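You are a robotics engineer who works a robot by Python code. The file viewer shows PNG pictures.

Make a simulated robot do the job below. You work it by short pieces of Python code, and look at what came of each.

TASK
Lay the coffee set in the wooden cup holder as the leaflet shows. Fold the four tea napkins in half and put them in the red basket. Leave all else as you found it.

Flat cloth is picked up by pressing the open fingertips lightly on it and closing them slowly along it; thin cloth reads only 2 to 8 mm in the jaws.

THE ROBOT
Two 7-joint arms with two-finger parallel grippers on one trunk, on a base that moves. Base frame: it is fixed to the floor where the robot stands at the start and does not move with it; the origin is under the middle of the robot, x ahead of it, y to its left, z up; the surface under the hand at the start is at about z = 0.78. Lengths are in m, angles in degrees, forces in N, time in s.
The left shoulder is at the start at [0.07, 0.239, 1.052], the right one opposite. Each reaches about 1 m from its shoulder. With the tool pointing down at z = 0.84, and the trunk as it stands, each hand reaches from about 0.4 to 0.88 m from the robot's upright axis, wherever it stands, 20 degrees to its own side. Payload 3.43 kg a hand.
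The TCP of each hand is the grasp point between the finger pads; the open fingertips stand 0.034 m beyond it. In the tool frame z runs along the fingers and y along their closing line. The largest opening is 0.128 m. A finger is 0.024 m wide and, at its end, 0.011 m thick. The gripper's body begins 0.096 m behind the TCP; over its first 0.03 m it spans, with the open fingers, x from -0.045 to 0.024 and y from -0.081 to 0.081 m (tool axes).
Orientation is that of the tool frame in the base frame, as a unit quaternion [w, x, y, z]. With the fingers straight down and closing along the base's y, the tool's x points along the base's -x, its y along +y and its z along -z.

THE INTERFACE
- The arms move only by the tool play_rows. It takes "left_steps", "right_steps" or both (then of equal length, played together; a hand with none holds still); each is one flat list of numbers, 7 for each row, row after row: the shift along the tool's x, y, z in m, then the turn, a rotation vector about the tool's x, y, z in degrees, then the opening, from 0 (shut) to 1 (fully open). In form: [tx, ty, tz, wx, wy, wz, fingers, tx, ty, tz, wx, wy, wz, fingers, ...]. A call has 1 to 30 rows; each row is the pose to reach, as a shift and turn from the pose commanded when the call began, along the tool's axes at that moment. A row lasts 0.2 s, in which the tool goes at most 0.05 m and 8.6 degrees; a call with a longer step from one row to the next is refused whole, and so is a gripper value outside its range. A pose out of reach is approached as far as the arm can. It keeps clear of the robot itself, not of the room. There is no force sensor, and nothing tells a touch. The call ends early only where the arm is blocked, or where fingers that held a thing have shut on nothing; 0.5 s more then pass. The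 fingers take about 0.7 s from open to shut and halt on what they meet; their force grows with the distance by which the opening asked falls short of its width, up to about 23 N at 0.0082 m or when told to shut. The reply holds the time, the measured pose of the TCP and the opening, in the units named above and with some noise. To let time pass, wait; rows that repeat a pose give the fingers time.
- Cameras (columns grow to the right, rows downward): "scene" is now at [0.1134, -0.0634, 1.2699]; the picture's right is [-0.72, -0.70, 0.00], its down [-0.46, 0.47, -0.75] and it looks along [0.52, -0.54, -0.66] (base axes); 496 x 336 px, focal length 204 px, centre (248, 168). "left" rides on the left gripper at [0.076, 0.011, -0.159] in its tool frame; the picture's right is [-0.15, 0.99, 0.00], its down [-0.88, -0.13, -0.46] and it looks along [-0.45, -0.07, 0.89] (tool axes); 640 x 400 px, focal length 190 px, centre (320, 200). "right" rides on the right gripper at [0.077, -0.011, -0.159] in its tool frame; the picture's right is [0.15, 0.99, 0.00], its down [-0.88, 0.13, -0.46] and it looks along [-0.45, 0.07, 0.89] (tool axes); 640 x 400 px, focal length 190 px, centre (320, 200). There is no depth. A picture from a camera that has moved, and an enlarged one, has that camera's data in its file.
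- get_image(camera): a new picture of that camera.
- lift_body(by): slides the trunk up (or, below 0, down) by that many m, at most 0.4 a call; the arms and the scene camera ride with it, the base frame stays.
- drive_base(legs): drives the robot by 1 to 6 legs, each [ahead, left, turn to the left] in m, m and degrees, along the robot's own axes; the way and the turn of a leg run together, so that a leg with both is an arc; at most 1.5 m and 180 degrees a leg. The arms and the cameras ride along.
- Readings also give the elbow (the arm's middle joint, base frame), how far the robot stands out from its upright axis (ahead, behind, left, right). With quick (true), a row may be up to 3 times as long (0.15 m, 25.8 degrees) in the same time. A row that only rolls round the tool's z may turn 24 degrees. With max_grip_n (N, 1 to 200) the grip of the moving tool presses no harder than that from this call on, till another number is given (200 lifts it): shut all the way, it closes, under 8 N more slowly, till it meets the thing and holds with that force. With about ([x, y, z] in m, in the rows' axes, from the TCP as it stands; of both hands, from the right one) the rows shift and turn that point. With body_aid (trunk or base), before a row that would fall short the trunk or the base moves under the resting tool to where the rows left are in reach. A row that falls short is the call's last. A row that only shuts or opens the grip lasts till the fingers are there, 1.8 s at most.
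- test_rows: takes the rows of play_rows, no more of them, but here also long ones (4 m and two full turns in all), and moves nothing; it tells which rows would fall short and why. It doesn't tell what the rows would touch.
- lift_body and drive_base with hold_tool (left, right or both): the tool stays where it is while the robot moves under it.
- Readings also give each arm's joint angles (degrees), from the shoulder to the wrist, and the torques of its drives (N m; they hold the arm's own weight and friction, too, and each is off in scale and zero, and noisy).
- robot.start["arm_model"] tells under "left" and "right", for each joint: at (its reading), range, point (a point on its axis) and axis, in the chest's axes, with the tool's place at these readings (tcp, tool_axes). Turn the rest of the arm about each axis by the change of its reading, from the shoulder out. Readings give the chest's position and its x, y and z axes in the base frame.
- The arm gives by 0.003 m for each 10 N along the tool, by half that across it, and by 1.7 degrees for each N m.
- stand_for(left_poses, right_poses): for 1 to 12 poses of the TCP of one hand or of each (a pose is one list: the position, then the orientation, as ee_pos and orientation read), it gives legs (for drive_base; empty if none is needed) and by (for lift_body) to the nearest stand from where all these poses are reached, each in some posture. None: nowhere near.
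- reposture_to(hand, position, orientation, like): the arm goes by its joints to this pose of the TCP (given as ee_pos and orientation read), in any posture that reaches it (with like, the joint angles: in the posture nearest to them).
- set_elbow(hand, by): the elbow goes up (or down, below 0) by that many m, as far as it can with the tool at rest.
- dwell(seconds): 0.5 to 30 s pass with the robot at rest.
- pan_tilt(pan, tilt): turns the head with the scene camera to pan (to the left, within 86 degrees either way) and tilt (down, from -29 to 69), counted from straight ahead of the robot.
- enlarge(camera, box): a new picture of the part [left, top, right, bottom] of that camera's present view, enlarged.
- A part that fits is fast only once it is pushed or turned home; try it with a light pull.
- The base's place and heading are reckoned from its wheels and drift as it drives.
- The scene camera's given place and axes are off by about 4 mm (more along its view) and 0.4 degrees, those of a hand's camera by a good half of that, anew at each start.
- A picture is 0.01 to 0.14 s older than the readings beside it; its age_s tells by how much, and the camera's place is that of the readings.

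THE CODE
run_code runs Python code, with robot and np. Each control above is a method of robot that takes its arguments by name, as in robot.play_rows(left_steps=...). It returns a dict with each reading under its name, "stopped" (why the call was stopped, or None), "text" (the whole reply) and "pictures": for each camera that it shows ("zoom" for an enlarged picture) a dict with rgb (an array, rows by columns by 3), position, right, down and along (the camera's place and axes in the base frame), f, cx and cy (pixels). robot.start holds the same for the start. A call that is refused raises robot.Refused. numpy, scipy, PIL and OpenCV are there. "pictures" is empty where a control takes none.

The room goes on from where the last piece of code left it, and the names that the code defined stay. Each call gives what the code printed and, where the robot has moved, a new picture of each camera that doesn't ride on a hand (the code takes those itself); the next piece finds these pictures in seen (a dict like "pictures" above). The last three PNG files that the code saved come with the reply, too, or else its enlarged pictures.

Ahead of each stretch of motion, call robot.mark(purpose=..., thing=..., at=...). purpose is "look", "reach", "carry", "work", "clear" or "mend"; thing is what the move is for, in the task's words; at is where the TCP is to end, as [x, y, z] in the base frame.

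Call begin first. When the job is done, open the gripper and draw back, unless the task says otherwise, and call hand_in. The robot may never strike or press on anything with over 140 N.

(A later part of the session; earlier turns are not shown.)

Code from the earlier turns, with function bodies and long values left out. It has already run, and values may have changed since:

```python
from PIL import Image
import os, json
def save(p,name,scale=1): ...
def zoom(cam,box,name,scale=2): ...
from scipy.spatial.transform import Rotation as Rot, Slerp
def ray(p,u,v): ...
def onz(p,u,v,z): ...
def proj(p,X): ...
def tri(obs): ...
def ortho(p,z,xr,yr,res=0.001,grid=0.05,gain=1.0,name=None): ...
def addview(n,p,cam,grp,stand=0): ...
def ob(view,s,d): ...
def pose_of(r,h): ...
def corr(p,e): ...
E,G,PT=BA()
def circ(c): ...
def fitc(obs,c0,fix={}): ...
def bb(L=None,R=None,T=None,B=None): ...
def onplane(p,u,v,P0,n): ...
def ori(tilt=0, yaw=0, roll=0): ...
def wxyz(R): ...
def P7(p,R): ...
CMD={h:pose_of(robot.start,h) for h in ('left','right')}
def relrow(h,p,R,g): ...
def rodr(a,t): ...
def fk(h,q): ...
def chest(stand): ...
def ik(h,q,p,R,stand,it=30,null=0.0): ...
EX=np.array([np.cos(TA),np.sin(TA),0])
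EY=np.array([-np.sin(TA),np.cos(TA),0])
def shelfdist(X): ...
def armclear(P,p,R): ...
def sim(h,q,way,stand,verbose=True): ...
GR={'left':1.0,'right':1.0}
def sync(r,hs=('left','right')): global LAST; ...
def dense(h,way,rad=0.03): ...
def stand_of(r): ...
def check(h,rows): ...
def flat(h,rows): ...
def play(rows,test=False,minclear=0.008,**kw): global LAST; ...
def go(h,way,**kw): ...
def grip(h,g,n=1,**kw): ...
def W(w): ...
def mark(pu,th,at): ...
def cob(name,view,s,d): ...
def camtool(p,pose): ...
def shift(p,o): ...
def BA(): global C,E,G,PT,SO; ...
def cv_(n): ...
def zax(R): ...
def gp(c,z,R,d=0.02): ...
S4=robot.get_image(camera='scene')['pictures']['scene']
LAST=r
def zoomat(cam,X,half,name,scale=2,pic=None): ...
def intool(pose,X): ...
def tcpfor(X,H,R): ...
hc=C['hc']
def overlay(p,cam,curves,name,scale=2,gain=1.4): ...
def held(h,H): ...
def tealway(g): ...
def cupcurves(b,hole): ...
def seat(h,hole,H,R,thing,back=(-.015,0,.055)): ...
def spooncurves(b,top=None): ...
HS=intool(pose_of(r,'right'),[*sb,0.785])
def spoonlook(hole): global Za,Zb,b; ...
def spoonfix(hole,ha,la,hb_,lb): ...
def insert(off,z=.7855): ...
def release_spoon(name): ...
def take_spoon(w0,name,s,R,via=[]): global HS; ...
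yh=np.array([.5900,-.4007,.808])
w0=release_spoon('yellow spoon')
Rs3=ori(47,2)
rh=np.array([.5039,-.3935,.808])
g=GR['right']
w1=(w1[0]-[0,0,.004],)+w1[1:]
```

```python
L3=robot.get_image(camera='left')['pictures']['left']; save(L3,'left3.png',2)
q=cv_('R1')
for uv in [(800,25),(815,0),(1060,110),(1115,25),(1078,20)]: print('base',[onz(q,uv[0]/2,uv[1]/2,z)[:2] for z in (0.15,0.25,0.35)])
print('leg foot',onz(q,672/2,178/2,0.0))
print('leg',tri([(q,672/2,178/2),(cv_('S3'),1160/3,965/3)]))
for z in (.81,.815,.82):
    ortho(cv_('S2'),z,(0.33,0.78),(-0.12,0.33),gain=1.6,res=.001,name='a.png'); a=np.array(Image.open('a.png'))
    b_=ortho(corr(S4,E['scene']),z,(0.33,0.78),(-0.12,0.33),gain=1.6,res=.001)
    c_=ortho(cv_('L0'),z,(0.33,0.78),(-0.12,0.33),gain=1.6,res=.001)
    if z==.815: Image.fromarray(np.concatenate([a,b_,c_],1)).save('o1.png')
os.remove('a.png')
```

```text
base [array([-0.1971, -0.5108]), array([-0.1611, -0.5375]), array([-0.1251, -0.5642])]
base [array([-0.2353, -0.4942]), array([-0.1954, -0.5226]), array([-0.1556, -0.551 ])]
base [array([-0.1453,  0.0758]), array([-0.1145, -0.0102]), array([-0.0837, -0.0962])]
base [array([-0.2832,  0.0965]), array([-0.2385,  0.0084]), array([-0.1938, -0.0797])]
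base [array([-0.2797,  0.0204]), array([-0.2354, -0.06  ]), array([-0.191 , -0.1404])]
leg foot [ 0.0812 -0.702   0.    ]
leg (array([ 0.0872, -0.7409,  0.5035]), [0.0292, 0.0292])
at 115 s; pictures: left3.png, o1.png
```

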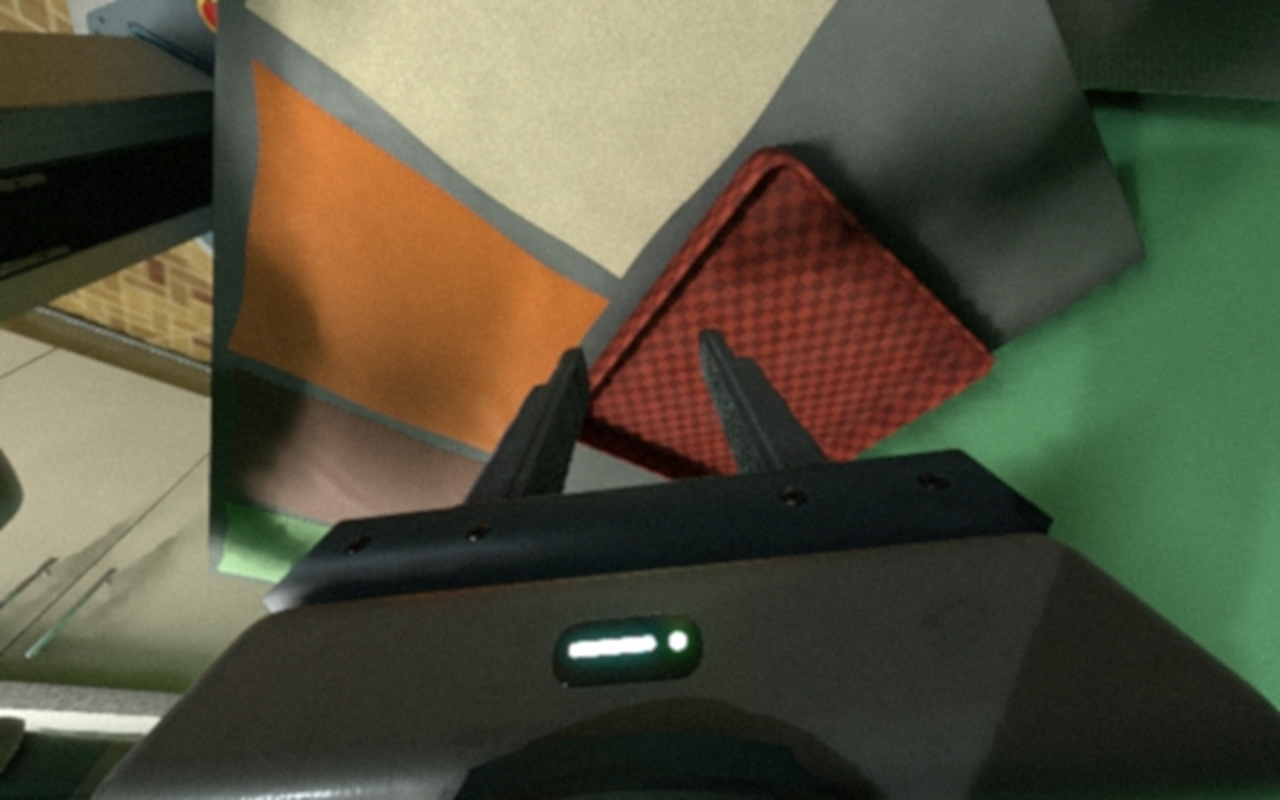

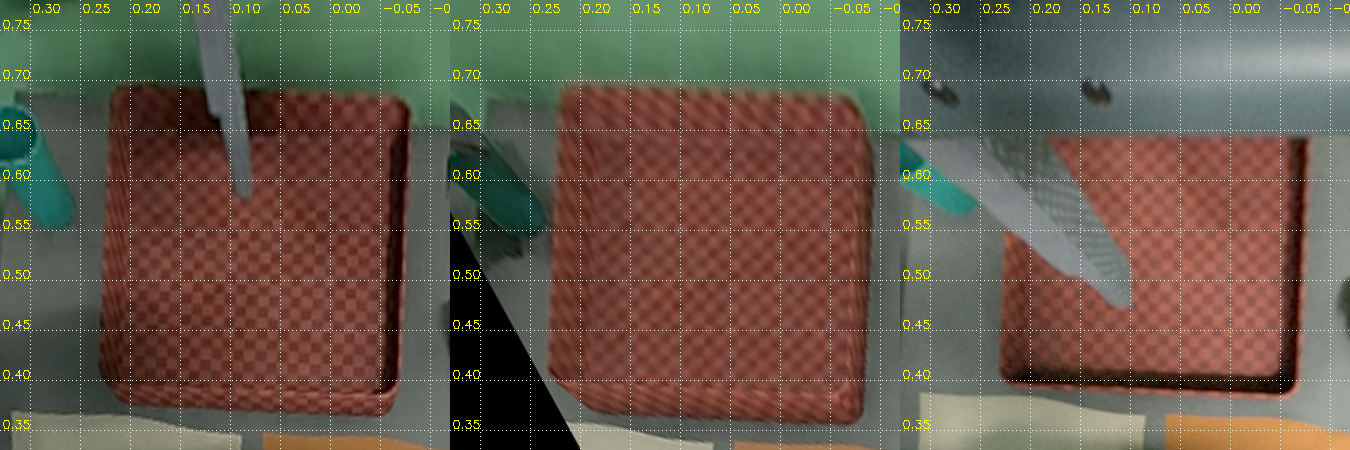

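```python
SEP=0.17
def pair(M,yaw,tilt,sep=None):
    """poses of both hands; M is the point midway between the two fingertips"""
    sep=sep or SEP; Rz=Rot.from_euler('z',yaw,degrees=True); B=Rz*Rot.from_euler('y',-tilt,degrees=True); ey=Rz.apply([0,1,0]); out={}
    for h,s in (('left',1),('right',-1)):
        R=B*ori(0,-90*s); out[h]=(np.array(M)+ey*s*sep/2-zax(R)*0.034,R)
    return out
NAP=dict(green=(.1805,-.582),brown=(.2045,-.310),orange=(.228,-.040),beige=(.252,.232))
def emul(stand,seq,real=True,verbose=False):
    s0=stand_of(LAST); Rd=Rot.from_euler('z',s0[2]-stand[2],degrees=True); c1=np.array([stand[0],stand[1],stand[3]]); c0=np.array([s0[0],s0[1],s0[3]])
    a={}
    for h in ('left','right'):
        a[h+'_steps']=[x for M,yw,tl in seq for x in relrow(h,c0+Rd.apply(pair(M,yw,tl)[h][0]-c1),Rd*pair(M,yw,tl)[h][1],.4)]
    txt=robot.test_rows(**a)['text']
    print(stand,txt[:330])
    if verbose:
        for h in ('left','right'):
            P0=pair(*seq[0])[h]; q,e,P=ik(h,[80,45,-82,120,75,-85,-20],P0[0],P0[1],stand,it=100)
            sim(h,q,[(h[0]+str(i),*pair(M,yw,tl)[h]) for i,(M,yw,tl) in enumerate(seq)],stand)
def pick(n): x,y_=NAP[n]; return [([x+.05,y_,.92],-5.3,0),([x,y_,.778],-5.3,0),([x,y_,.93],-5.3,0)]
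lay=[([.40,.076,.94],-2.3,35),([.66,.076,.92],-2.3,50),([.55,.076,.80],-2.3,50)]
emul((-.146,-.268,0,1.052),pick('brown'),verbose=True)
emul((-.146,-.268,0,1.20),pick('brown'),verbose=True)
emul((-.146,-.1,0,1.20),pick('orange')+lay,verbose=True)
```

```text
(-0.146, -0.268, 0, 1.052) right hand would fall short: row 2, 3 (row 2: joint 4 at its end (1 is at the shoulder); short by 0.037 m and 0.0 degrees; another posture of the arm reaches the last pose; with body_aid the robot looks for a place from which the rows are in reach)
l0       err 0.000 clr 0.117 zlow 0.98 marg 16 [ 99  21 -76 125 107 -99  11] elb [0.32 0.1  1.13]
l1       err 0.000 clr 0.116 zlow 0.97 marg 7 [ 88  20 -89 137  89 -91  21] elb [0.33 0.09 1.04]
l2       err 0.000 clr 0.112 zlow 0.98 marg 7 [104  20 -77 132 112 -94  18] elb [0.32 0.09 1.16]
r0       err 0.000 clr 0.136 zlow 0.98 marg 10 [  99   35  -74  134  111 -100   17] elb [ 0.28 -0.72  1.12]
r1       err 0.010 clr 0.153 zlow 0.97 marg 0 [ 87  34 -88 144  90 -92  26] elb [ 0.29 -0.72  1.04]
r2       err 0.009 clr 0.182 zlow 0.98 marg 0 [105  34 -75 140 116 -95  24] elb [ 0.28 -0.72  1.16]
(-0.146, -0.268, 0, 1.2) right hand would fall short: row 3 (row 3: joint 4 at its end (1 is at the shoulder); short by 0.086 m and 0.0 degrees; the last pose is in reach with the trunk moved by -0.1 m; with body_aid the robot looks for a place from which the rows are in reach)
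l0       err 0.000 clr 0.114 zlow 1.08 marg 15 [ 82  22 -83 129  87 -98  11] elb [0.33 0.1  1.15]
l1       err 0.000 clr 0.117 zlow 0.98 marg 12 [ 70  22 -98 131  66 -91  16] elb [0.3  0.1  1.05]
l2       err 0.000 clr 0.105 zlow 1.00 marg 7 [ 85  20 -86 137  89 -95  21] elb [0.33 0.09 1.17]
r0       err 0.000 clr 0.136 zlow 1.08 marg 6 [ 81  35 -82 138  87 -97  17] elb [ 0.28 -0.73  1.15]
r1       err 0.000 clr 0.153 zlow 0.98 marg 3 [ 66  35 -96 140  62 -92  21] elb [ 0.26 -0.73  1.05]
r2       err 0.009 clr 0.182 zlow 1.00 marg 0 [ 85  34 -85 144  91 -94  26] elb [ 0.29 -0.72  1.17]
(-0.146, -0.1, 0, 1.2) every row is in reach
l0       err 0.000 clr 0.054 zlow 1.09 marg 12 [ 83  38 -83 132  87 -96  -2] elb [0.27 0.38 1.16]
l1       err 0.000 clr 0.053 zlow 0.99 marg 9 [ 68  38 -95 135  65 -89   2] elb [0.25 0.38 1.07]
l2       err 0.000 clr 0.054 zlow 1.01 marg 3 [ 85  38 -85 141  90 -95   7] elb [0.28 0.38 1.17]
l3       err 0.000 clr -0.048 zlow 1.09 marg 2 [ 81  60 -88 141  49 -84  -9] elb [0.16 0.49 1.16]
l4       err 0.000 clr -0.044 zlow 1.04 marg 7 [ 77  45 -88 100  35 -58 -22] elb [0.24 0.42 1.13]
l5       err 0.000 clr -0.008 zlow 0.92 marg 31 [ 62  51 -91 113  14 -61  -7] elb [0.18 0.45 1.06]
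r0       err 0.000 clr 0.076 zlow 1.07 marg 16 [ 81  20 -82 127  86 -99  21] elb [ 0.33 -0.45  1.14]
r1       err 0.000 clr 0.079 zlow 0.98 marg 15 [ 69  20 -97 129  66 -91  25] elb [ 0.31 -0.45  1.05]
r2       err 0.000 clr 0.068 zlow 1.00 marg 10 [ 85  18 -85 134  89 -95  31] elb [ 0.34 -0.44  1.17]
r3       err 0.000 clr 0.051 zlow 1.11 marg 12 [  94    2 -100  116   58  -96   28] elb [ 0.35 -0.32  1.23]
r4       err 0.000 clr 0.012 zlow 1.04 marg 22 [  90    0 -108   78   42  -71    8] elb [ 0.35 -0.31  1.2 ]
r5       err 0.000 clr 0.032 zlow 0.92 marg 23 [  81    0 -115   92   29  -81   24] elb [ 0.34 -0.31  1.12]
at 115 s; pictures: scene
```

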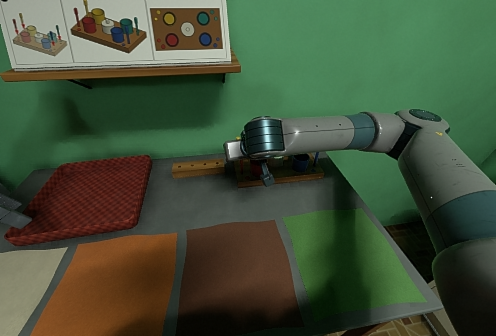

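```python
def emul2(stand,seq):
    s0=stand_of(LAST); Rd=Rot.from_euler('z',s0[2]-stand[2],degrees=True); c1=np.array([stand[0],stand[1],stand[3]]); c0=np.array([s0[0],s0[1],s0[3]])
    a={}; info=[]
    for h in ('left','right'):
        a[h+'_steps']=[x for M,yw,tl in seq for x in relrow(h,c0+Rd.apply(pair(M,yw,tl)[h][0]-c1),Rd*pair(M,yw,tl)[h][1],.4)]
        P0=pair(*seq[0])[h]; q,e,P=ik(h,[85,45,-82,120,80,-85,0],P0[0],P0[1],stand,it=100)
        q,w=sim(h,q,[('',*pair(M,yw,tl)[h]) for M,yw,tl in seq],stand,verbose=False)
        info.append((h[0],round(w[:,0].max(),3),round(w[:,1].min(),3),round(w[:,2].min())))
    print(stand,[(a_,float(b_),float(c_),int(d_)) for a_,b_,c_,d_ in info],robot.test_rows(**a)['text'][:110])
for n,ys in [('green',(-.45,-.38,-.3)),('brown',(-.27,-.15,-.1)),('orange',(-.15,-.1)),('beige',(-.15,-.1,-.05,0))]:
    print(n)
    for y_ in ys: emul2((-.24,y_,-5,1.10),pick(n))
print('lay')
for y_ in (-.2,-.15,-.1,-.05):
    emul2((-.24,y_,-5,1.10),lay); emul2((-.24,y_,0,1.10),lay)
```

```text
green
(-0.24, -0.45, -5, 1.1) [('l', 0.0, 0.14, 17), ('r', 0.0, 0.3, 10)] every row is in reach
(-0.24, -0.38, -5, 1.1) [('l', 0.0, 0.138, 18), ('r', 0.0, 0.3, 10)] every row is in reach
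(-0.24, -0.3, -5, 1.1) [('l', 0.0, 0.149, 18), ('r', 0.0, 0.3, 13)] every row is in reach
brown
(-0.24, -0.27, -5, 1.1) [('l', 0.0, 0.136, 17), ('r', 0.0, 0.136, 17)] every row is in reach
(-0.24, -0.15, -5, 1.1) [('l', 0.0, 0.136, 17), ('r', 0.0, 0.136, 14)] every row is in reach
(-0.24, -0.1, -5, 1.1) [('l', 0.0, 0.136, 18), ('r', 0.0, 0.136, 15)] every row is in reach
orange
(-0.24, -0.15, -5, 1.1) [('l', 0.0, 0.07, 14), ('r', 0.0, 0.137, 18)] every row is in reach
(-0.24, -0.1, -5, 1.1) [('l', 0.0, 0.061, 15), ('r', 0.0, 0.137, 17)] every row is in reach
beige
(-0.24, -0.15, -5, 1.1) [('l', 0.0, -0.032, 11), ('r', 0.138, 0.107, 0)] right hand would fall short: row 1, 2, 3 (row 1: joint 2 at its end (1 is at the shoulder); short by 0.039 m a
(-0.24, -0.1, -5, 1.1) [('l', 0.0, -0.07, 12), ('r', 0.002, 0.154, 0)] every row is in reach
(-0.24, -0.05, -5, 1.1) [('l', 0.0, -0.07, 13), ('r', 0.0, 0.154, 7)] every row is in reach
(-0.24, 0, -5, 1.1) [('l', 0.0, -0.07, 14), ('r', 0.0, 0.154, 14)] every row is in reach
lay
(-0.24, -0.2, -5, 1.1) [('l', 0.0, 0.036, 20), ('r', 0.068, -0.001, 0)] right hand would fall short: row 2, 3 (row 2: joint 2 at its end (1 is at the shoulder); short by 0.061 m and 
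(-0.24, -0.2, 0, 1.1) [('l', 0.0, 0.038, 24), ('r', 0.002, 0.016, 0)] every row is in reach
(-0.24, -0.15, -5, 1.1) [('l', 0.0, 0.003, 18), ('r', 0.0, 0.015, 1)] every row is in reach
(-0.24, -0.15, 0, 1.1) [('l', 0.0, 0.007, 22), ('r', 0.0, 0.015, 11)] every row is in reach
(-0.24, -0.1, -5, 1.1) [('l', 0.0, -0.022, 17), ('r', 0.0, 0.015, 10)] every row is in reach
(-0.24, -0.1, 0, 1.1) [('l', 0.0, -0.018, 20), ('r', 0.0, 0.015, 19)] every row is in reach
(-0.24, -0.05, -5, 1.1) [('l', 0.0, -0.041, 17), ('r', 0.0, 0.015, 18)] every row is in reach
(-0.24, -0.05, 0, 1.1) [('l', 0.0, -0.037, 20), ('r', 0.0, 0.015, 20)] every row is in reach
at 115 s; pictures: scene
```

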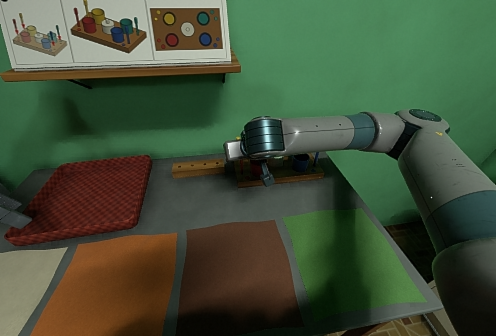

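```python
w0=release_spoon('red spoon')
Pg=pair([NAP['green'][0]+.09,NAP['green'][1]+.03,.90],-5.3,0)
rows=dense('right',[w0,([.40,-.48,.96],ori(25,35),W(.045),.045),(Pg['right'][0],Pg['right'][1],W(.05),.045)])
play({'right':rows},test=True)
r=play({'right':rows})
Zb=zoomat('scene',[*hc[:2],.84],56,'z2.png',3)
mark('look','tea napkins',CMD['left'][0])
r=robot.pan_tilt(pan=55,tilt=30); LAST=r
S5=robot.get_image(camera='scene')['pictures']['scene']; save(S5,'scene5.png',3)
```

```text
right t 116.4 at [ 0.49   -0.3941  0.8971] err mm [0.2 0.1 0.3] deg [-0.1 -0.  -0. ] w 0.0298 q [ 87  36 -85 127  43 -92  86] elb [0.283, -0.737, 1.036]
right 16 {'clear': 0.102, 'err': np.float64(0.0), 'marg': 12, 'q': array([ 100.,   73.,  -79.,  131.,  106., -103.,  -24.])}
every row is in reach
right t 120.7 at [ 0.2627 -0.6369  0.9346] err mm [ 0.1 -0.3  0.6] deg [ 0.   0.2 -0.2] w 0.0508 q [  96   72  -75  132  106 -104  -23] elb [0.078, -0.907, 1.08]
at 123 s; pictures: scene, z2.png, scene5.png
```

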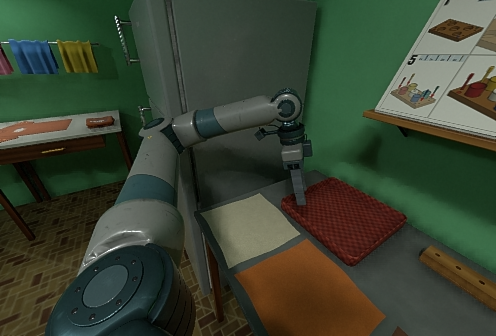

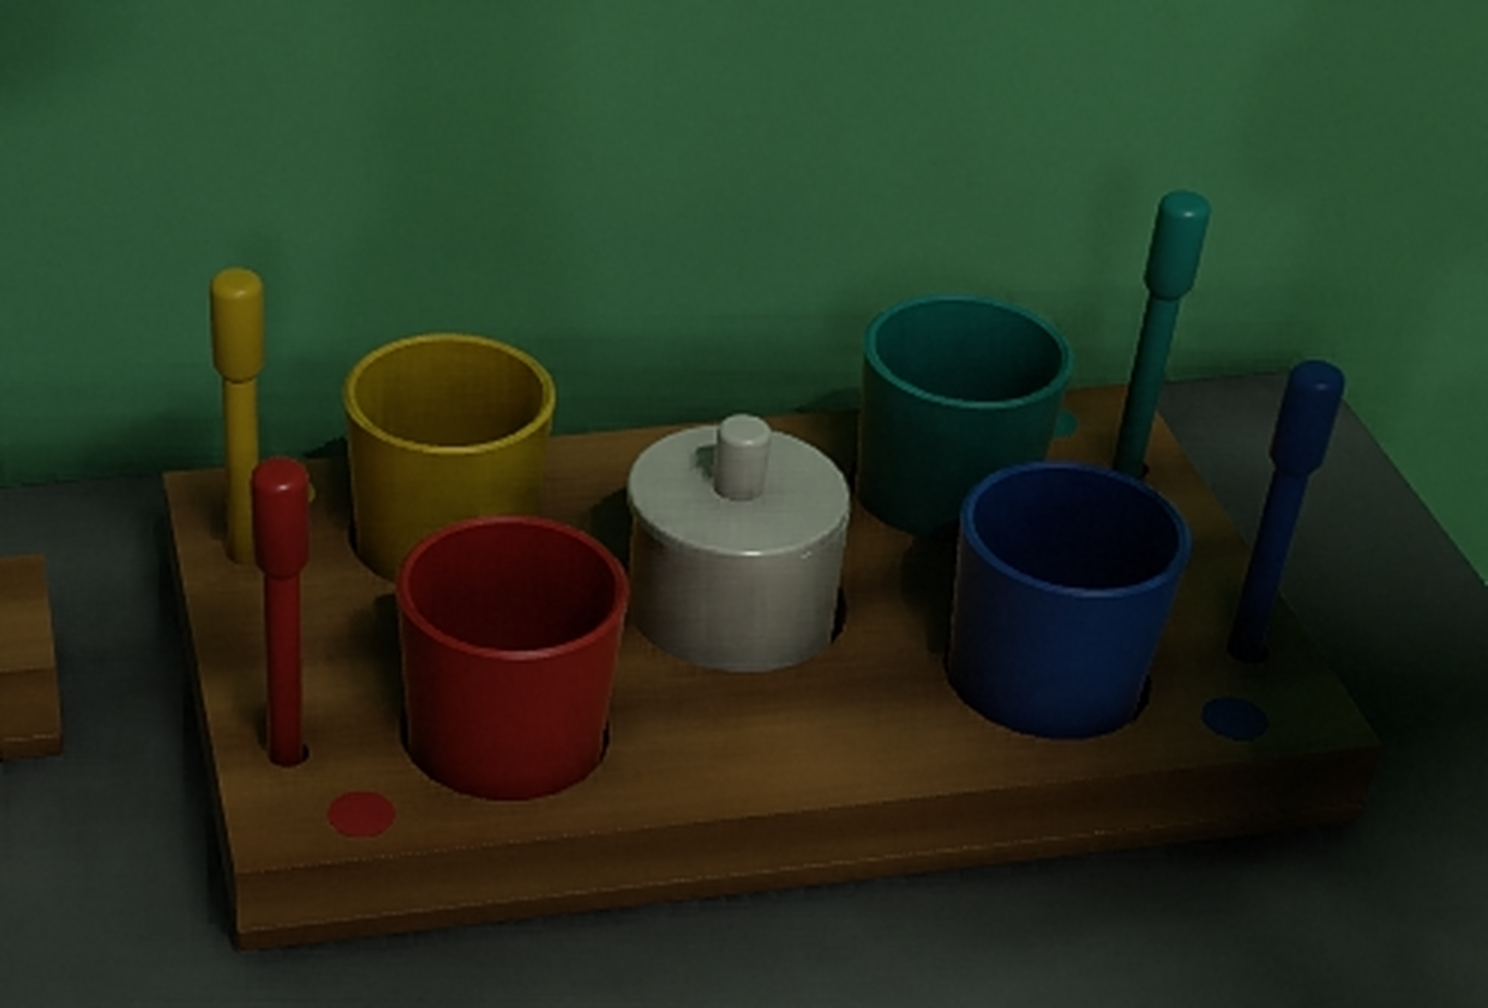

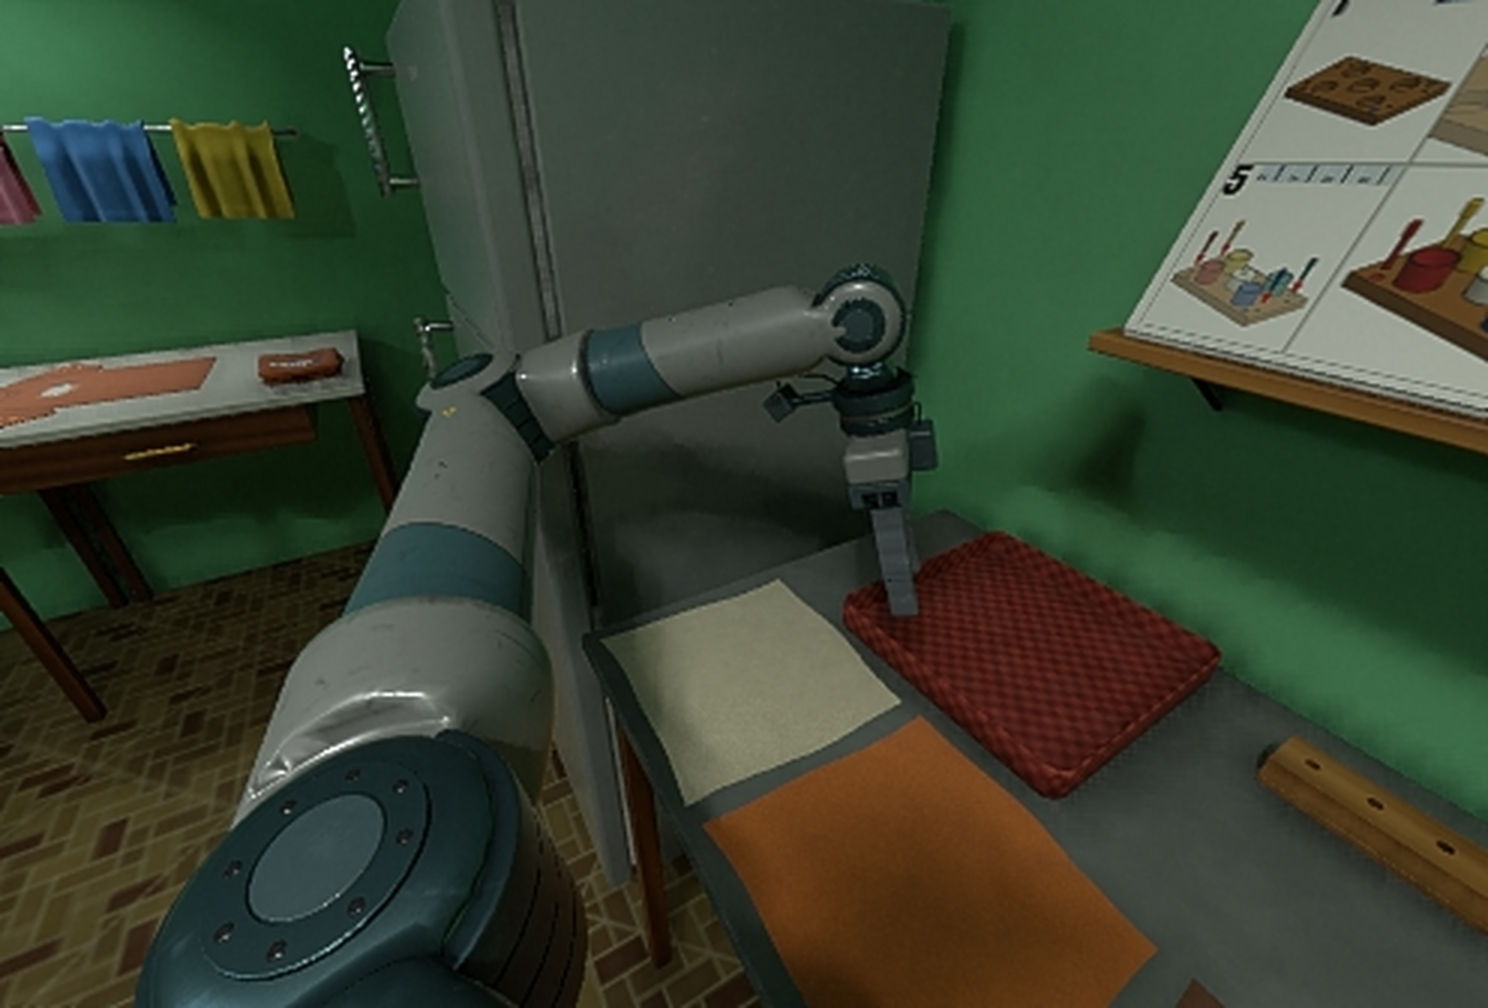

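```python
q=corr(S5,E['scene'])
print('fridge foot',[onz(q,612/3,883/3,z) for z in (0,.05,.1)])
P0=np.array([.767,.482,0])
for uv in [(612,883),(455,5),(495,300),(510,0),(948,10)]: print(uv,onplane(q,uv[0]/3,uv[1]/3,P0,EY))
print('leg foot',onz(q,662/3,962/3,0),'table corner',onz(q,583/3,638/3,.779))
print('beige',[onz(q,u/3,v/3,.78) for u,v in [(600,640),(779,580),(901,703),(687,803)]])
print('orange',[onz(q,u/3,v/3,.78) for u,v in [(704,824),(920,717),(1158,951)]])
print('shelf left',onz(q,1090/3,337/3,1.16))
```

```text
fridge foot [array([0.1364, 0.537 , 0.    ]), array([0.1293, 0.5088, 0.05  ]), array([0.1223, 0.4807, 0.1   ])]
(612, 883) [ 0.1375  0.5415 -0.0081]
(455, 5) [0.1463 0.5407 1.4069]
(495, 300) [0.1314 0.5421 1.1492]
(510, 0) [0.1958 0.536  1.4146]
(948, 10) [0.7497 0.4836 1.4511]
leg foot [0.1524 0.3541 0.    ] table corner [0.1191 0.3853 0.779 ]
beige [array([0.1342, 0.3691, 0.78  ]), array([0.3849, 0.3397, 0.78  ]), array([0.358 , 0.0929, 0.78  ]), array([0.1115, 0.1238, 0.78  ])]
orange [array([0.1135, 0.0979, 0.78  ]), array([0.36  , 0.0685, 0.78  ]), array([ 0.3356, -0.1782,  0.78  ])]
shelf left [0.4751 0.0596 1.16  ]
at 123 s; pictures: none, as the robot has not moved
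```

```python
def shelfdist(X):
    d=np.atleast_2d(X)-PT['shelf']; a=d@EX; b=d@EY; z=np.atleast_2d(X)[:,2]; Q=np.stack([a,b,z],1)
    def box(lo,hi): return np.linalg.norm(np.maximum(0,np.maximum(np.array(lo)-Q,Q-np.array(hi))),axis=1)
    ds=[box([-.012,0,1.14],[.3,.455,1.165]),box([0.0,0.01,1.16],[.3,.44,1.45]),box([0.226,-2,0],[1,2,2]),box([-.42,.885,0],[1,2,2])]
    for bb_ in (0.02,0.43):
        A_=np.array([0.226,bb_,1.05]);B_=np.array([0.05,bb_,1.143])
        s=np.clip((Q-A_)@(B_-A_)/((B_-A_)@(B_-A_)),0,1); ds.append(np.linalg.norm(Q-A_-s[:,None]*(B_-A_),axis=1)-0.008)
    return np.min(ds,0)
q=cv_('S3'); q4=corr(S4,E['scene'])
print('shelf left end',tri([(corr(S5,E['scene']),1090/3,337/3),(q,0,232/3),(cv_('S1'),490/3,562/3)]))
for st_ in [(-.24,-.31,0,1.052),(-.24,-.35,0,1.052)]: emul2(st_,pick('green'))
for st_ in [(-.24,-.15,0,1.052),(-.26,-.13,0,1.052)]:
    for n in ('brown','orange','beige'): emul2(st_,pick(n))
    emul2(st_,lay)
print('beige')
for st_ in [(-.24,-.15,10,1.052),(-.3,-.1,0,1.052),(-.3,-.1,10,1.052),(-.26,-.13,15,1.052),(-.26,-.13,10,1.052)]: emul2(st_,pick('beige')); emul2(st_,lay)
```

```text
shelf left end (array([0.4877, 0.0631, 1.1567]), [0.0023, 0.002, 0.0012])
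(-0.24, -0.31, 0, 1.052) [('l', 0.0, 0.155, 14), ('r', 0.0, 0.294, 9)] every row is in reach
(-0.24, -0.35, 0, 1.052) [('l', 0.0, 0.151, 17), ('r', 0.0, 0.294, 8)] every row is in reach
(-0.24, -0.15, 0, 1.052) [('l', 0.0, 0.123, 16), ('r', 0.0, 0.124, 10)] every row is in reach
(-0.24, -0.15, 0, 1.052) [('l', 0.0, 0.089, 13), ('r', 0.0, 0.125, 16)] every row is in reach
(-0.24, -0.15, 0, 1.052) [('l', 0.0, 0.038, 7), ('r', 0.028, 0.137, 0)] right hand would fall short: row 1, 2, 3 (row 1: joint 2 at its end (1 is at the shoulder); short by 0.015 m a
(-0.24, -0.15, 0, 1.052) [('l', 0.0, 0.038, 23), ('r', 0.0, 0.005, 10)] every row is in reach
(-0.26, -0.13, 0, 1.052) [('l', 0.0, 0.123, 16), ('r', 0.0, 0.124, 12)] every row is in reach
(-0.26, -0.13, 0, 1.052) [('l', 0.0, 0.09, 13), ('r', 0.0, 0.125, 15)] every row is in reach
(-0.26, -0.13, 0, 1.052) [('l', 0.0, 0.032, 8), ('r', 0.002, 0.141, 0)] every row is in reach
(-0.26, -0.13, 0, 1.052) [('l', 0.0, 0.034, 26), ('r', 0.0, 0.005, 11)] every row is in reach
beige
(-0.24, -0.15, 10, 1.052) [('l', 0.0, 0.051, 9), ('r', 0.0, 0.141, 11)] every row is in reach
(-0.24, -0.15, 10, 1.052) [('l', 0.0, 0.057, 31), ('r', 0.0, 0.005, 15)] every row is in reach
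(-0.3, -0.1, 0, 1.052) [('l', 0.0, 0.031, 9), ('r', 0.0, 0.141, 2)] every row is in reach
(-0.3, -0.1, 0, 1.052) [('l', 0.0, 0.038, 32), ('r', 0.0, 0.005, 7)] every row is in reach
(-0.3, -0.1, 10, 1.052) [('l', 0.0, 0.046, 11), ('r', 0.0, 0.141, 16)] every row is in reach
(-0.3, -0.1, 10, 1.052) [('l', 0.0, 0.063, 34), ('r', 0.0, 0.005, 19)] every row is in reach
(-0.26, -0.13, 15, 1.052) [('l', 0.0, 0.055, 11), ('r', 0.0, 0.138, 16)] every row is in reach
(-0.26, -0.13, 15, 1.052) [('l', 0.0, 0.063, 34), ('r', 0.0, 0.005, 14)] every row is in reach
(-0.26, -0.13, 10, 1.052) [('l', 0.0, 0.047, 10), ('r', 0.0, 0.141, 14)] every row is in reach
(-0.26, -0.13, 10, 1.052) [('l', 0.0, 0.055, 34), ('r', 0.0, 0.005, 16)] every row is in reach
at 123 s; pictures: scene
```

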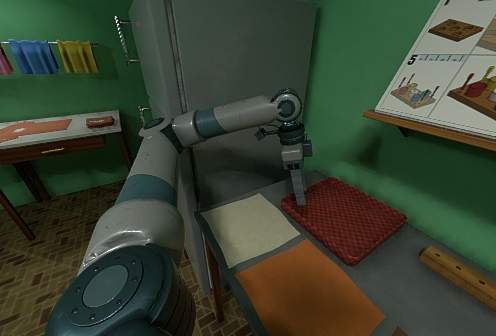

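```python
emul2((-.26,-.13,8,1.052),pick('brown')); emul2((-.26,-.13,8,1.052),pick('beige')); emul2((-.26,-.33,0,1.052),pick('green'))
mark('reach','green tea napkin',CMD['right'][0]+[-.11,-.06,0])
r=robot.drive_base(legs=[[-0.11,-0.06,0]])
r=robot.pan_tilt(pan=-20,tilt=48); sync(r); print(r['robot x, y, heading'],r['stopped'])
S6=robot.get_image(camera='scene')['pictures']['scene']; save(S6,'scene6.png',3)
R6=robot.get_image(camera='right')['pictures']['right']
a=ortho(corr(S6,E['scene']),0.780,(-0.0,0.45),(-0.8,-0.15),gain=1.5); b_=ortho(corr(R6,E['right']),0.780,(-0.0,0.45),(-0.8,-0.15),gain=1.5)
Image.fromarray(np.concatenate([a,b_],1)).save('o1.png')
```

```text
(-0.26, -0.13, 8, 1.052) [('l', 0.0, 0.123, 17), ('r', 0.0, 0.124, 8)] every row is in reach
(-0.26, -0.13, 8, 1.052) [('l', 0.0, 0.044, 10), ('r', 0.0, 0.141, 11)] every row is in reach
(-0.26, -0.33, 0, 1.052) [('l', 0.0, 0.16, 17), ('r', 0.0, 0.294, 10)] every row is in reach
[-0.2572, -0.3268, -0.2] None
at 126 s; pictures: scene, scene6.png, o1.png
```

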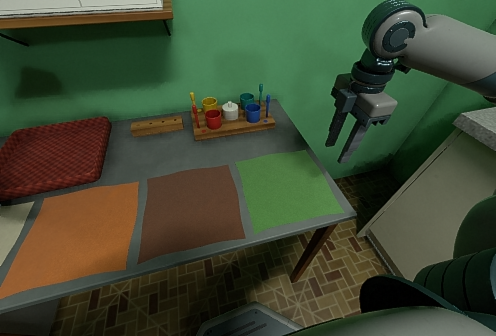

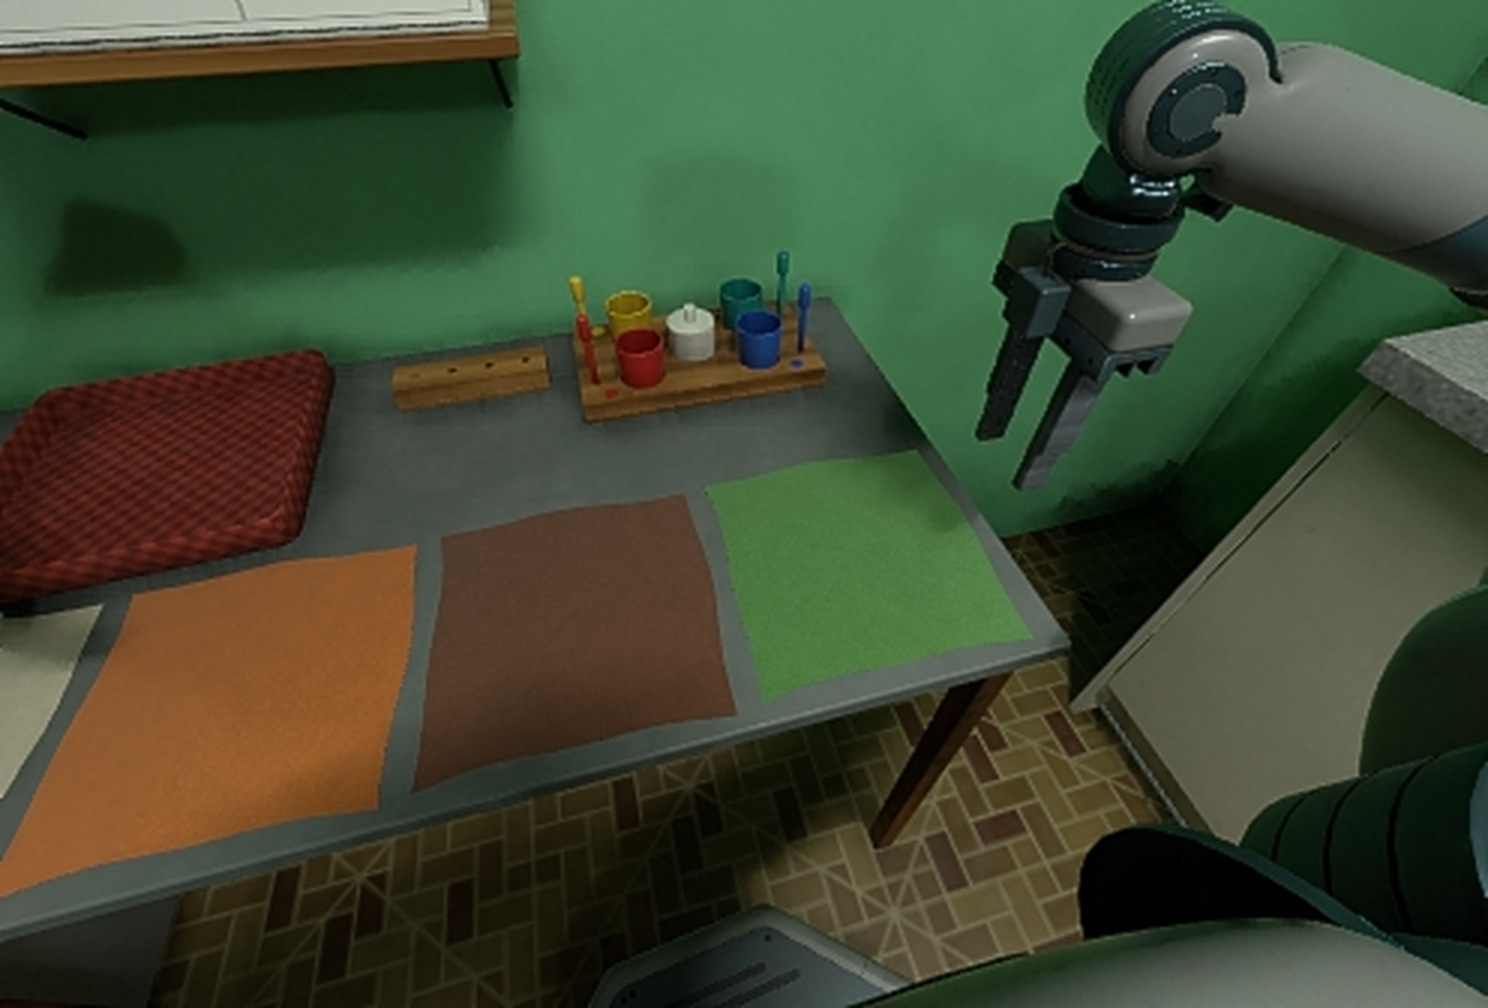

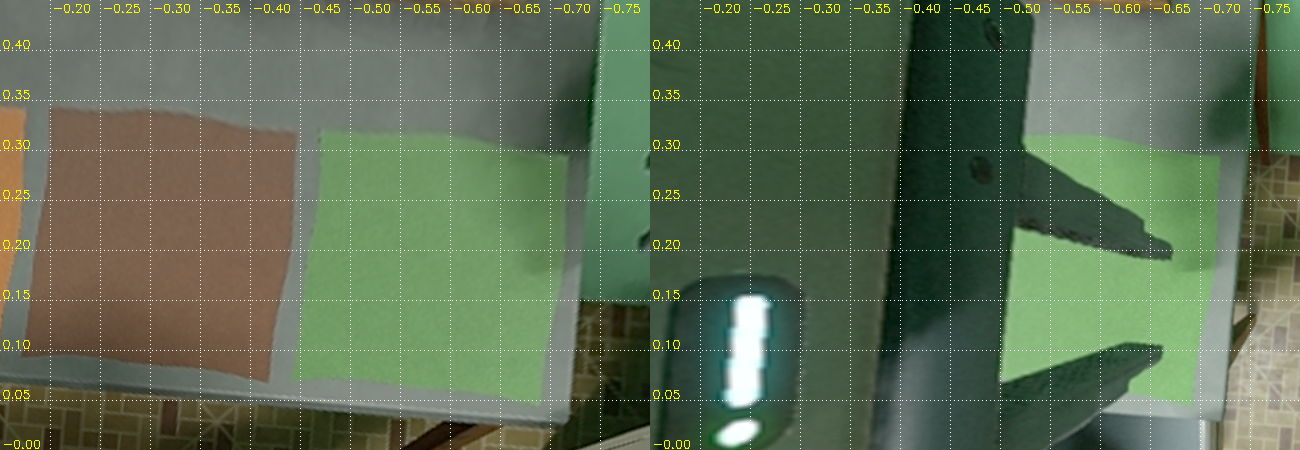

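```python
def dense2(start,way,sm=1.0):
    """start, way: (M,yaw,tilt,g[,step]) for both hands together"""
    X=np.array([[*w[0],w[1],w[2],w[3]] for w in [start]+way],float); T=[0]
    for i,w in enumerate(way):
        d=X[i+1]-X[i]; T.append(T[-1]+max(np.linalg.norm(d[:3])/w[4],np.hypot(d[3],d[4])/6,abs(d[5])/.2,.3))
    T=np.array(T); n=int(np.ceil(T[-1]+sm)); rows={'left':[],'right':[]}
    for k in range(1,n+1):
        ts=np.clip(k/n*(T[-1]+sm)-sm/2+np.linspace(-.5,.5,9)*sm,0,T[-1]); x=X[-1] if k==n else np.array([np.interp(ts,T,X[:,j]).mean() for j in range(6)])
        P=pair(x[:3],x[3],x[4])
        for h in rows: rows[h].append((*P[h],float(x[5])))
    return rows
def stretch(rows,n):
    return rows+[rows[-1]]*(n-len(rows))
def approach(M,yaw,via={'left':[],'right':[]},op=.05,zt=.778):
    hi=pair([M[0],M[1],.83],yaw,0); lo=pair([M[0],M[1],.792],yaw,0); rows={}
    for h in hi: rows[h]=dense(h,via[h]+[(*hi[h],W(op),.046)])
    n=max(len(v) for v in rows.values())
    for h in hi:
        if len(rows[h])<n-1:   # let the nearer hand go slower, so that both arrive together
            L_=len(rows[h]); rows[h]=dense(h,[(p,R,g,s*(L_-1)/(n-1)) for p,R,g,s in via[h]+[(*hi[h],W(op),.046)]])
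    n=max(len(v) for v in rows.values())
    dn=dense2(([M[0],M[1],.83],yaw,0,W(op)),[([M[0],M[1],.79],yaw,0,W(op),.022),([M[0],M[1],zt],yaw,0,W(op),.006)],sm=.5)
    return {h:stretch(rows[h],n)+dn[h] for h in rows}
Mg=np.array([.1838,-.581,.778])
rows=approach(Mg,-5.6,via={'left':[([.23,-.2,.93],ori(5,-80),W(.05),.048)],'right':[]})
play(rows,test=True)
mark('reach','green tea napkin',pair(Mg,-5.6,0)['left'][0])
r=play(rows)
Za=zoom('right',[240,120,400,220],'z1.png'); Zb=zoomat('scene',Mg,62,'z2.png')
```

```text
left 19 {'clear': 0.167, 'err': np.float64(0.0), 'marg': 17, 'q': array([ 92.,  -6., -93.,  97.,  92., -86.,   7.])}
right 19 {'clear': 0.341, 'err': np.float64(0.0), 'marg': 11, 'q': array([ 88.,  68., -89., 132.,  89., -90., -21.])}
every row is in reach
left t 130.5 at [ 0.1929 -0.4975  0.8154] err mm [ 0.8 -1.1  3.4] deg [-0.  -0.2  0.3] w 0.0493 q [ 92  -5 -92  98  92 -87   8] elb [0.234, -0.161, 1.068]
right t 130.5 at [ 0.1749 -0.6665  0.8149] err mm [-0.6 -0.9  2.9] deg [-0.2  0.   0.2] w 0.0484 q [ 83  68 -81 133  89 -93 -20] elb [-0.003, -0.954, 1.034]
at 131 s; pictures: scene, z1.png, z2.png
```

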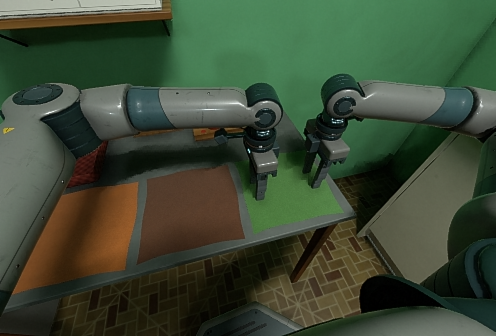

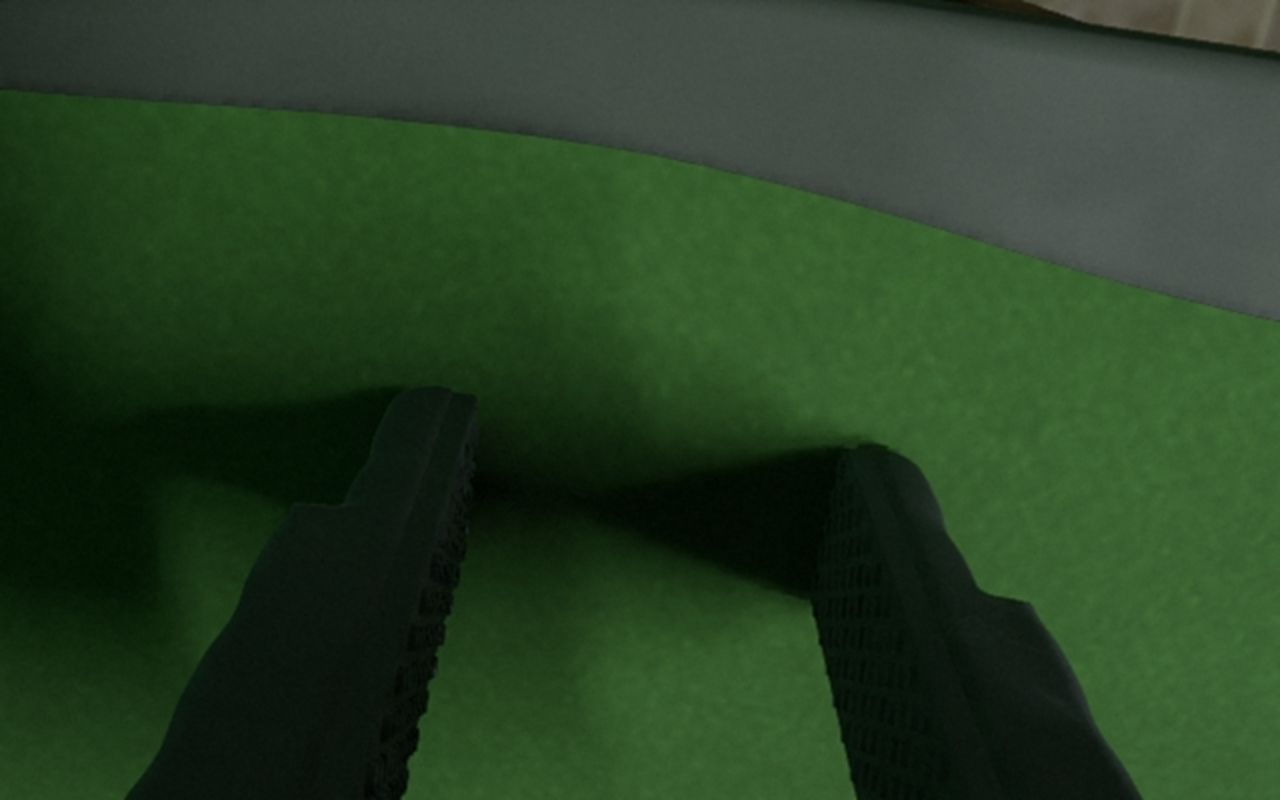

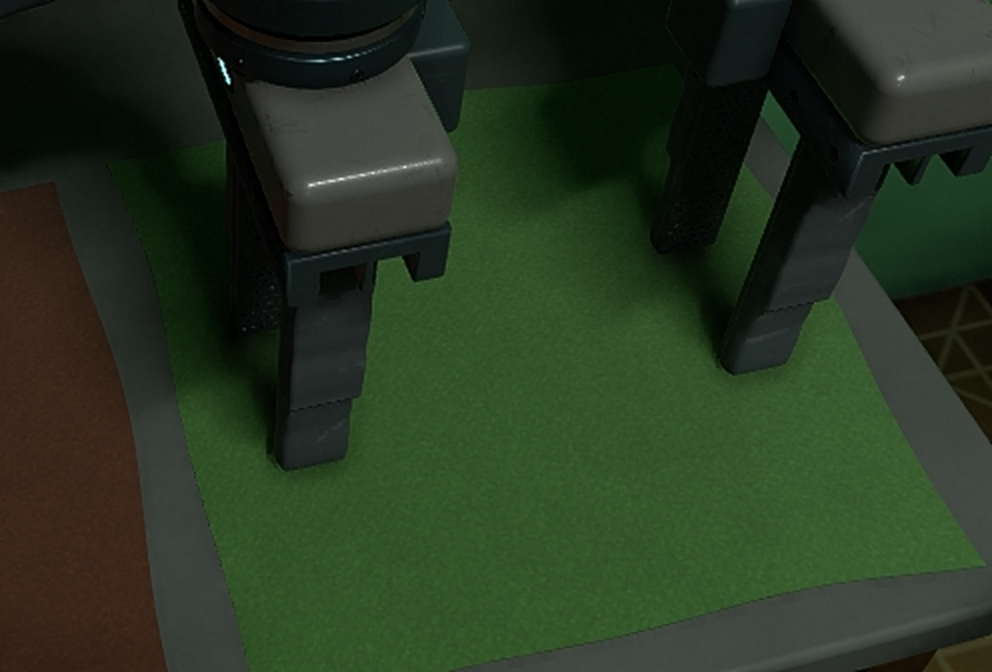

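```python
def pinch(M,yaw,op=.05,z=.779):
    P=pair([M[0],M[1],z],yaw,0); ws=list(np.linspace(op,0,8)[1:])+[0]
    return play({h:[(*P[h],W(w)) for w in ws] for h in P})
mark('work','green tea napkin',pair(Mg,-5.6,0)['left'][0])
r=pinch(Mg,-5.6)
Za=zoom('right',[240,120,400,220],'z1.png'); Zb=zoomat('scene',Mg,62,'z2.png'); zoom('left',[240,120,400,220],'z3.png');
```

```text
left t 137.7 at [ 0.193  -0.4976  0.8154] err mm [ 0.9 -1.2  2.4] deg [-0.2  0.   0.2] w 0.0019 q [ 92  -5 -92  98  92 -87   8] elb [0.234, -0.16, 1.068]
right t 137.7 at [ 0.1754 -0.6663  0.815 ] err mm [-0.1 -0.7  2. ] deg [ 0.2 -0.   0.3] w 0.0084 q [ 82  68 -81 133  89 -93 -20] elb [-0.003, -0.954, 1.034]
at 138 s; pictures: scene, z1.png, z2.png, z3.png
```

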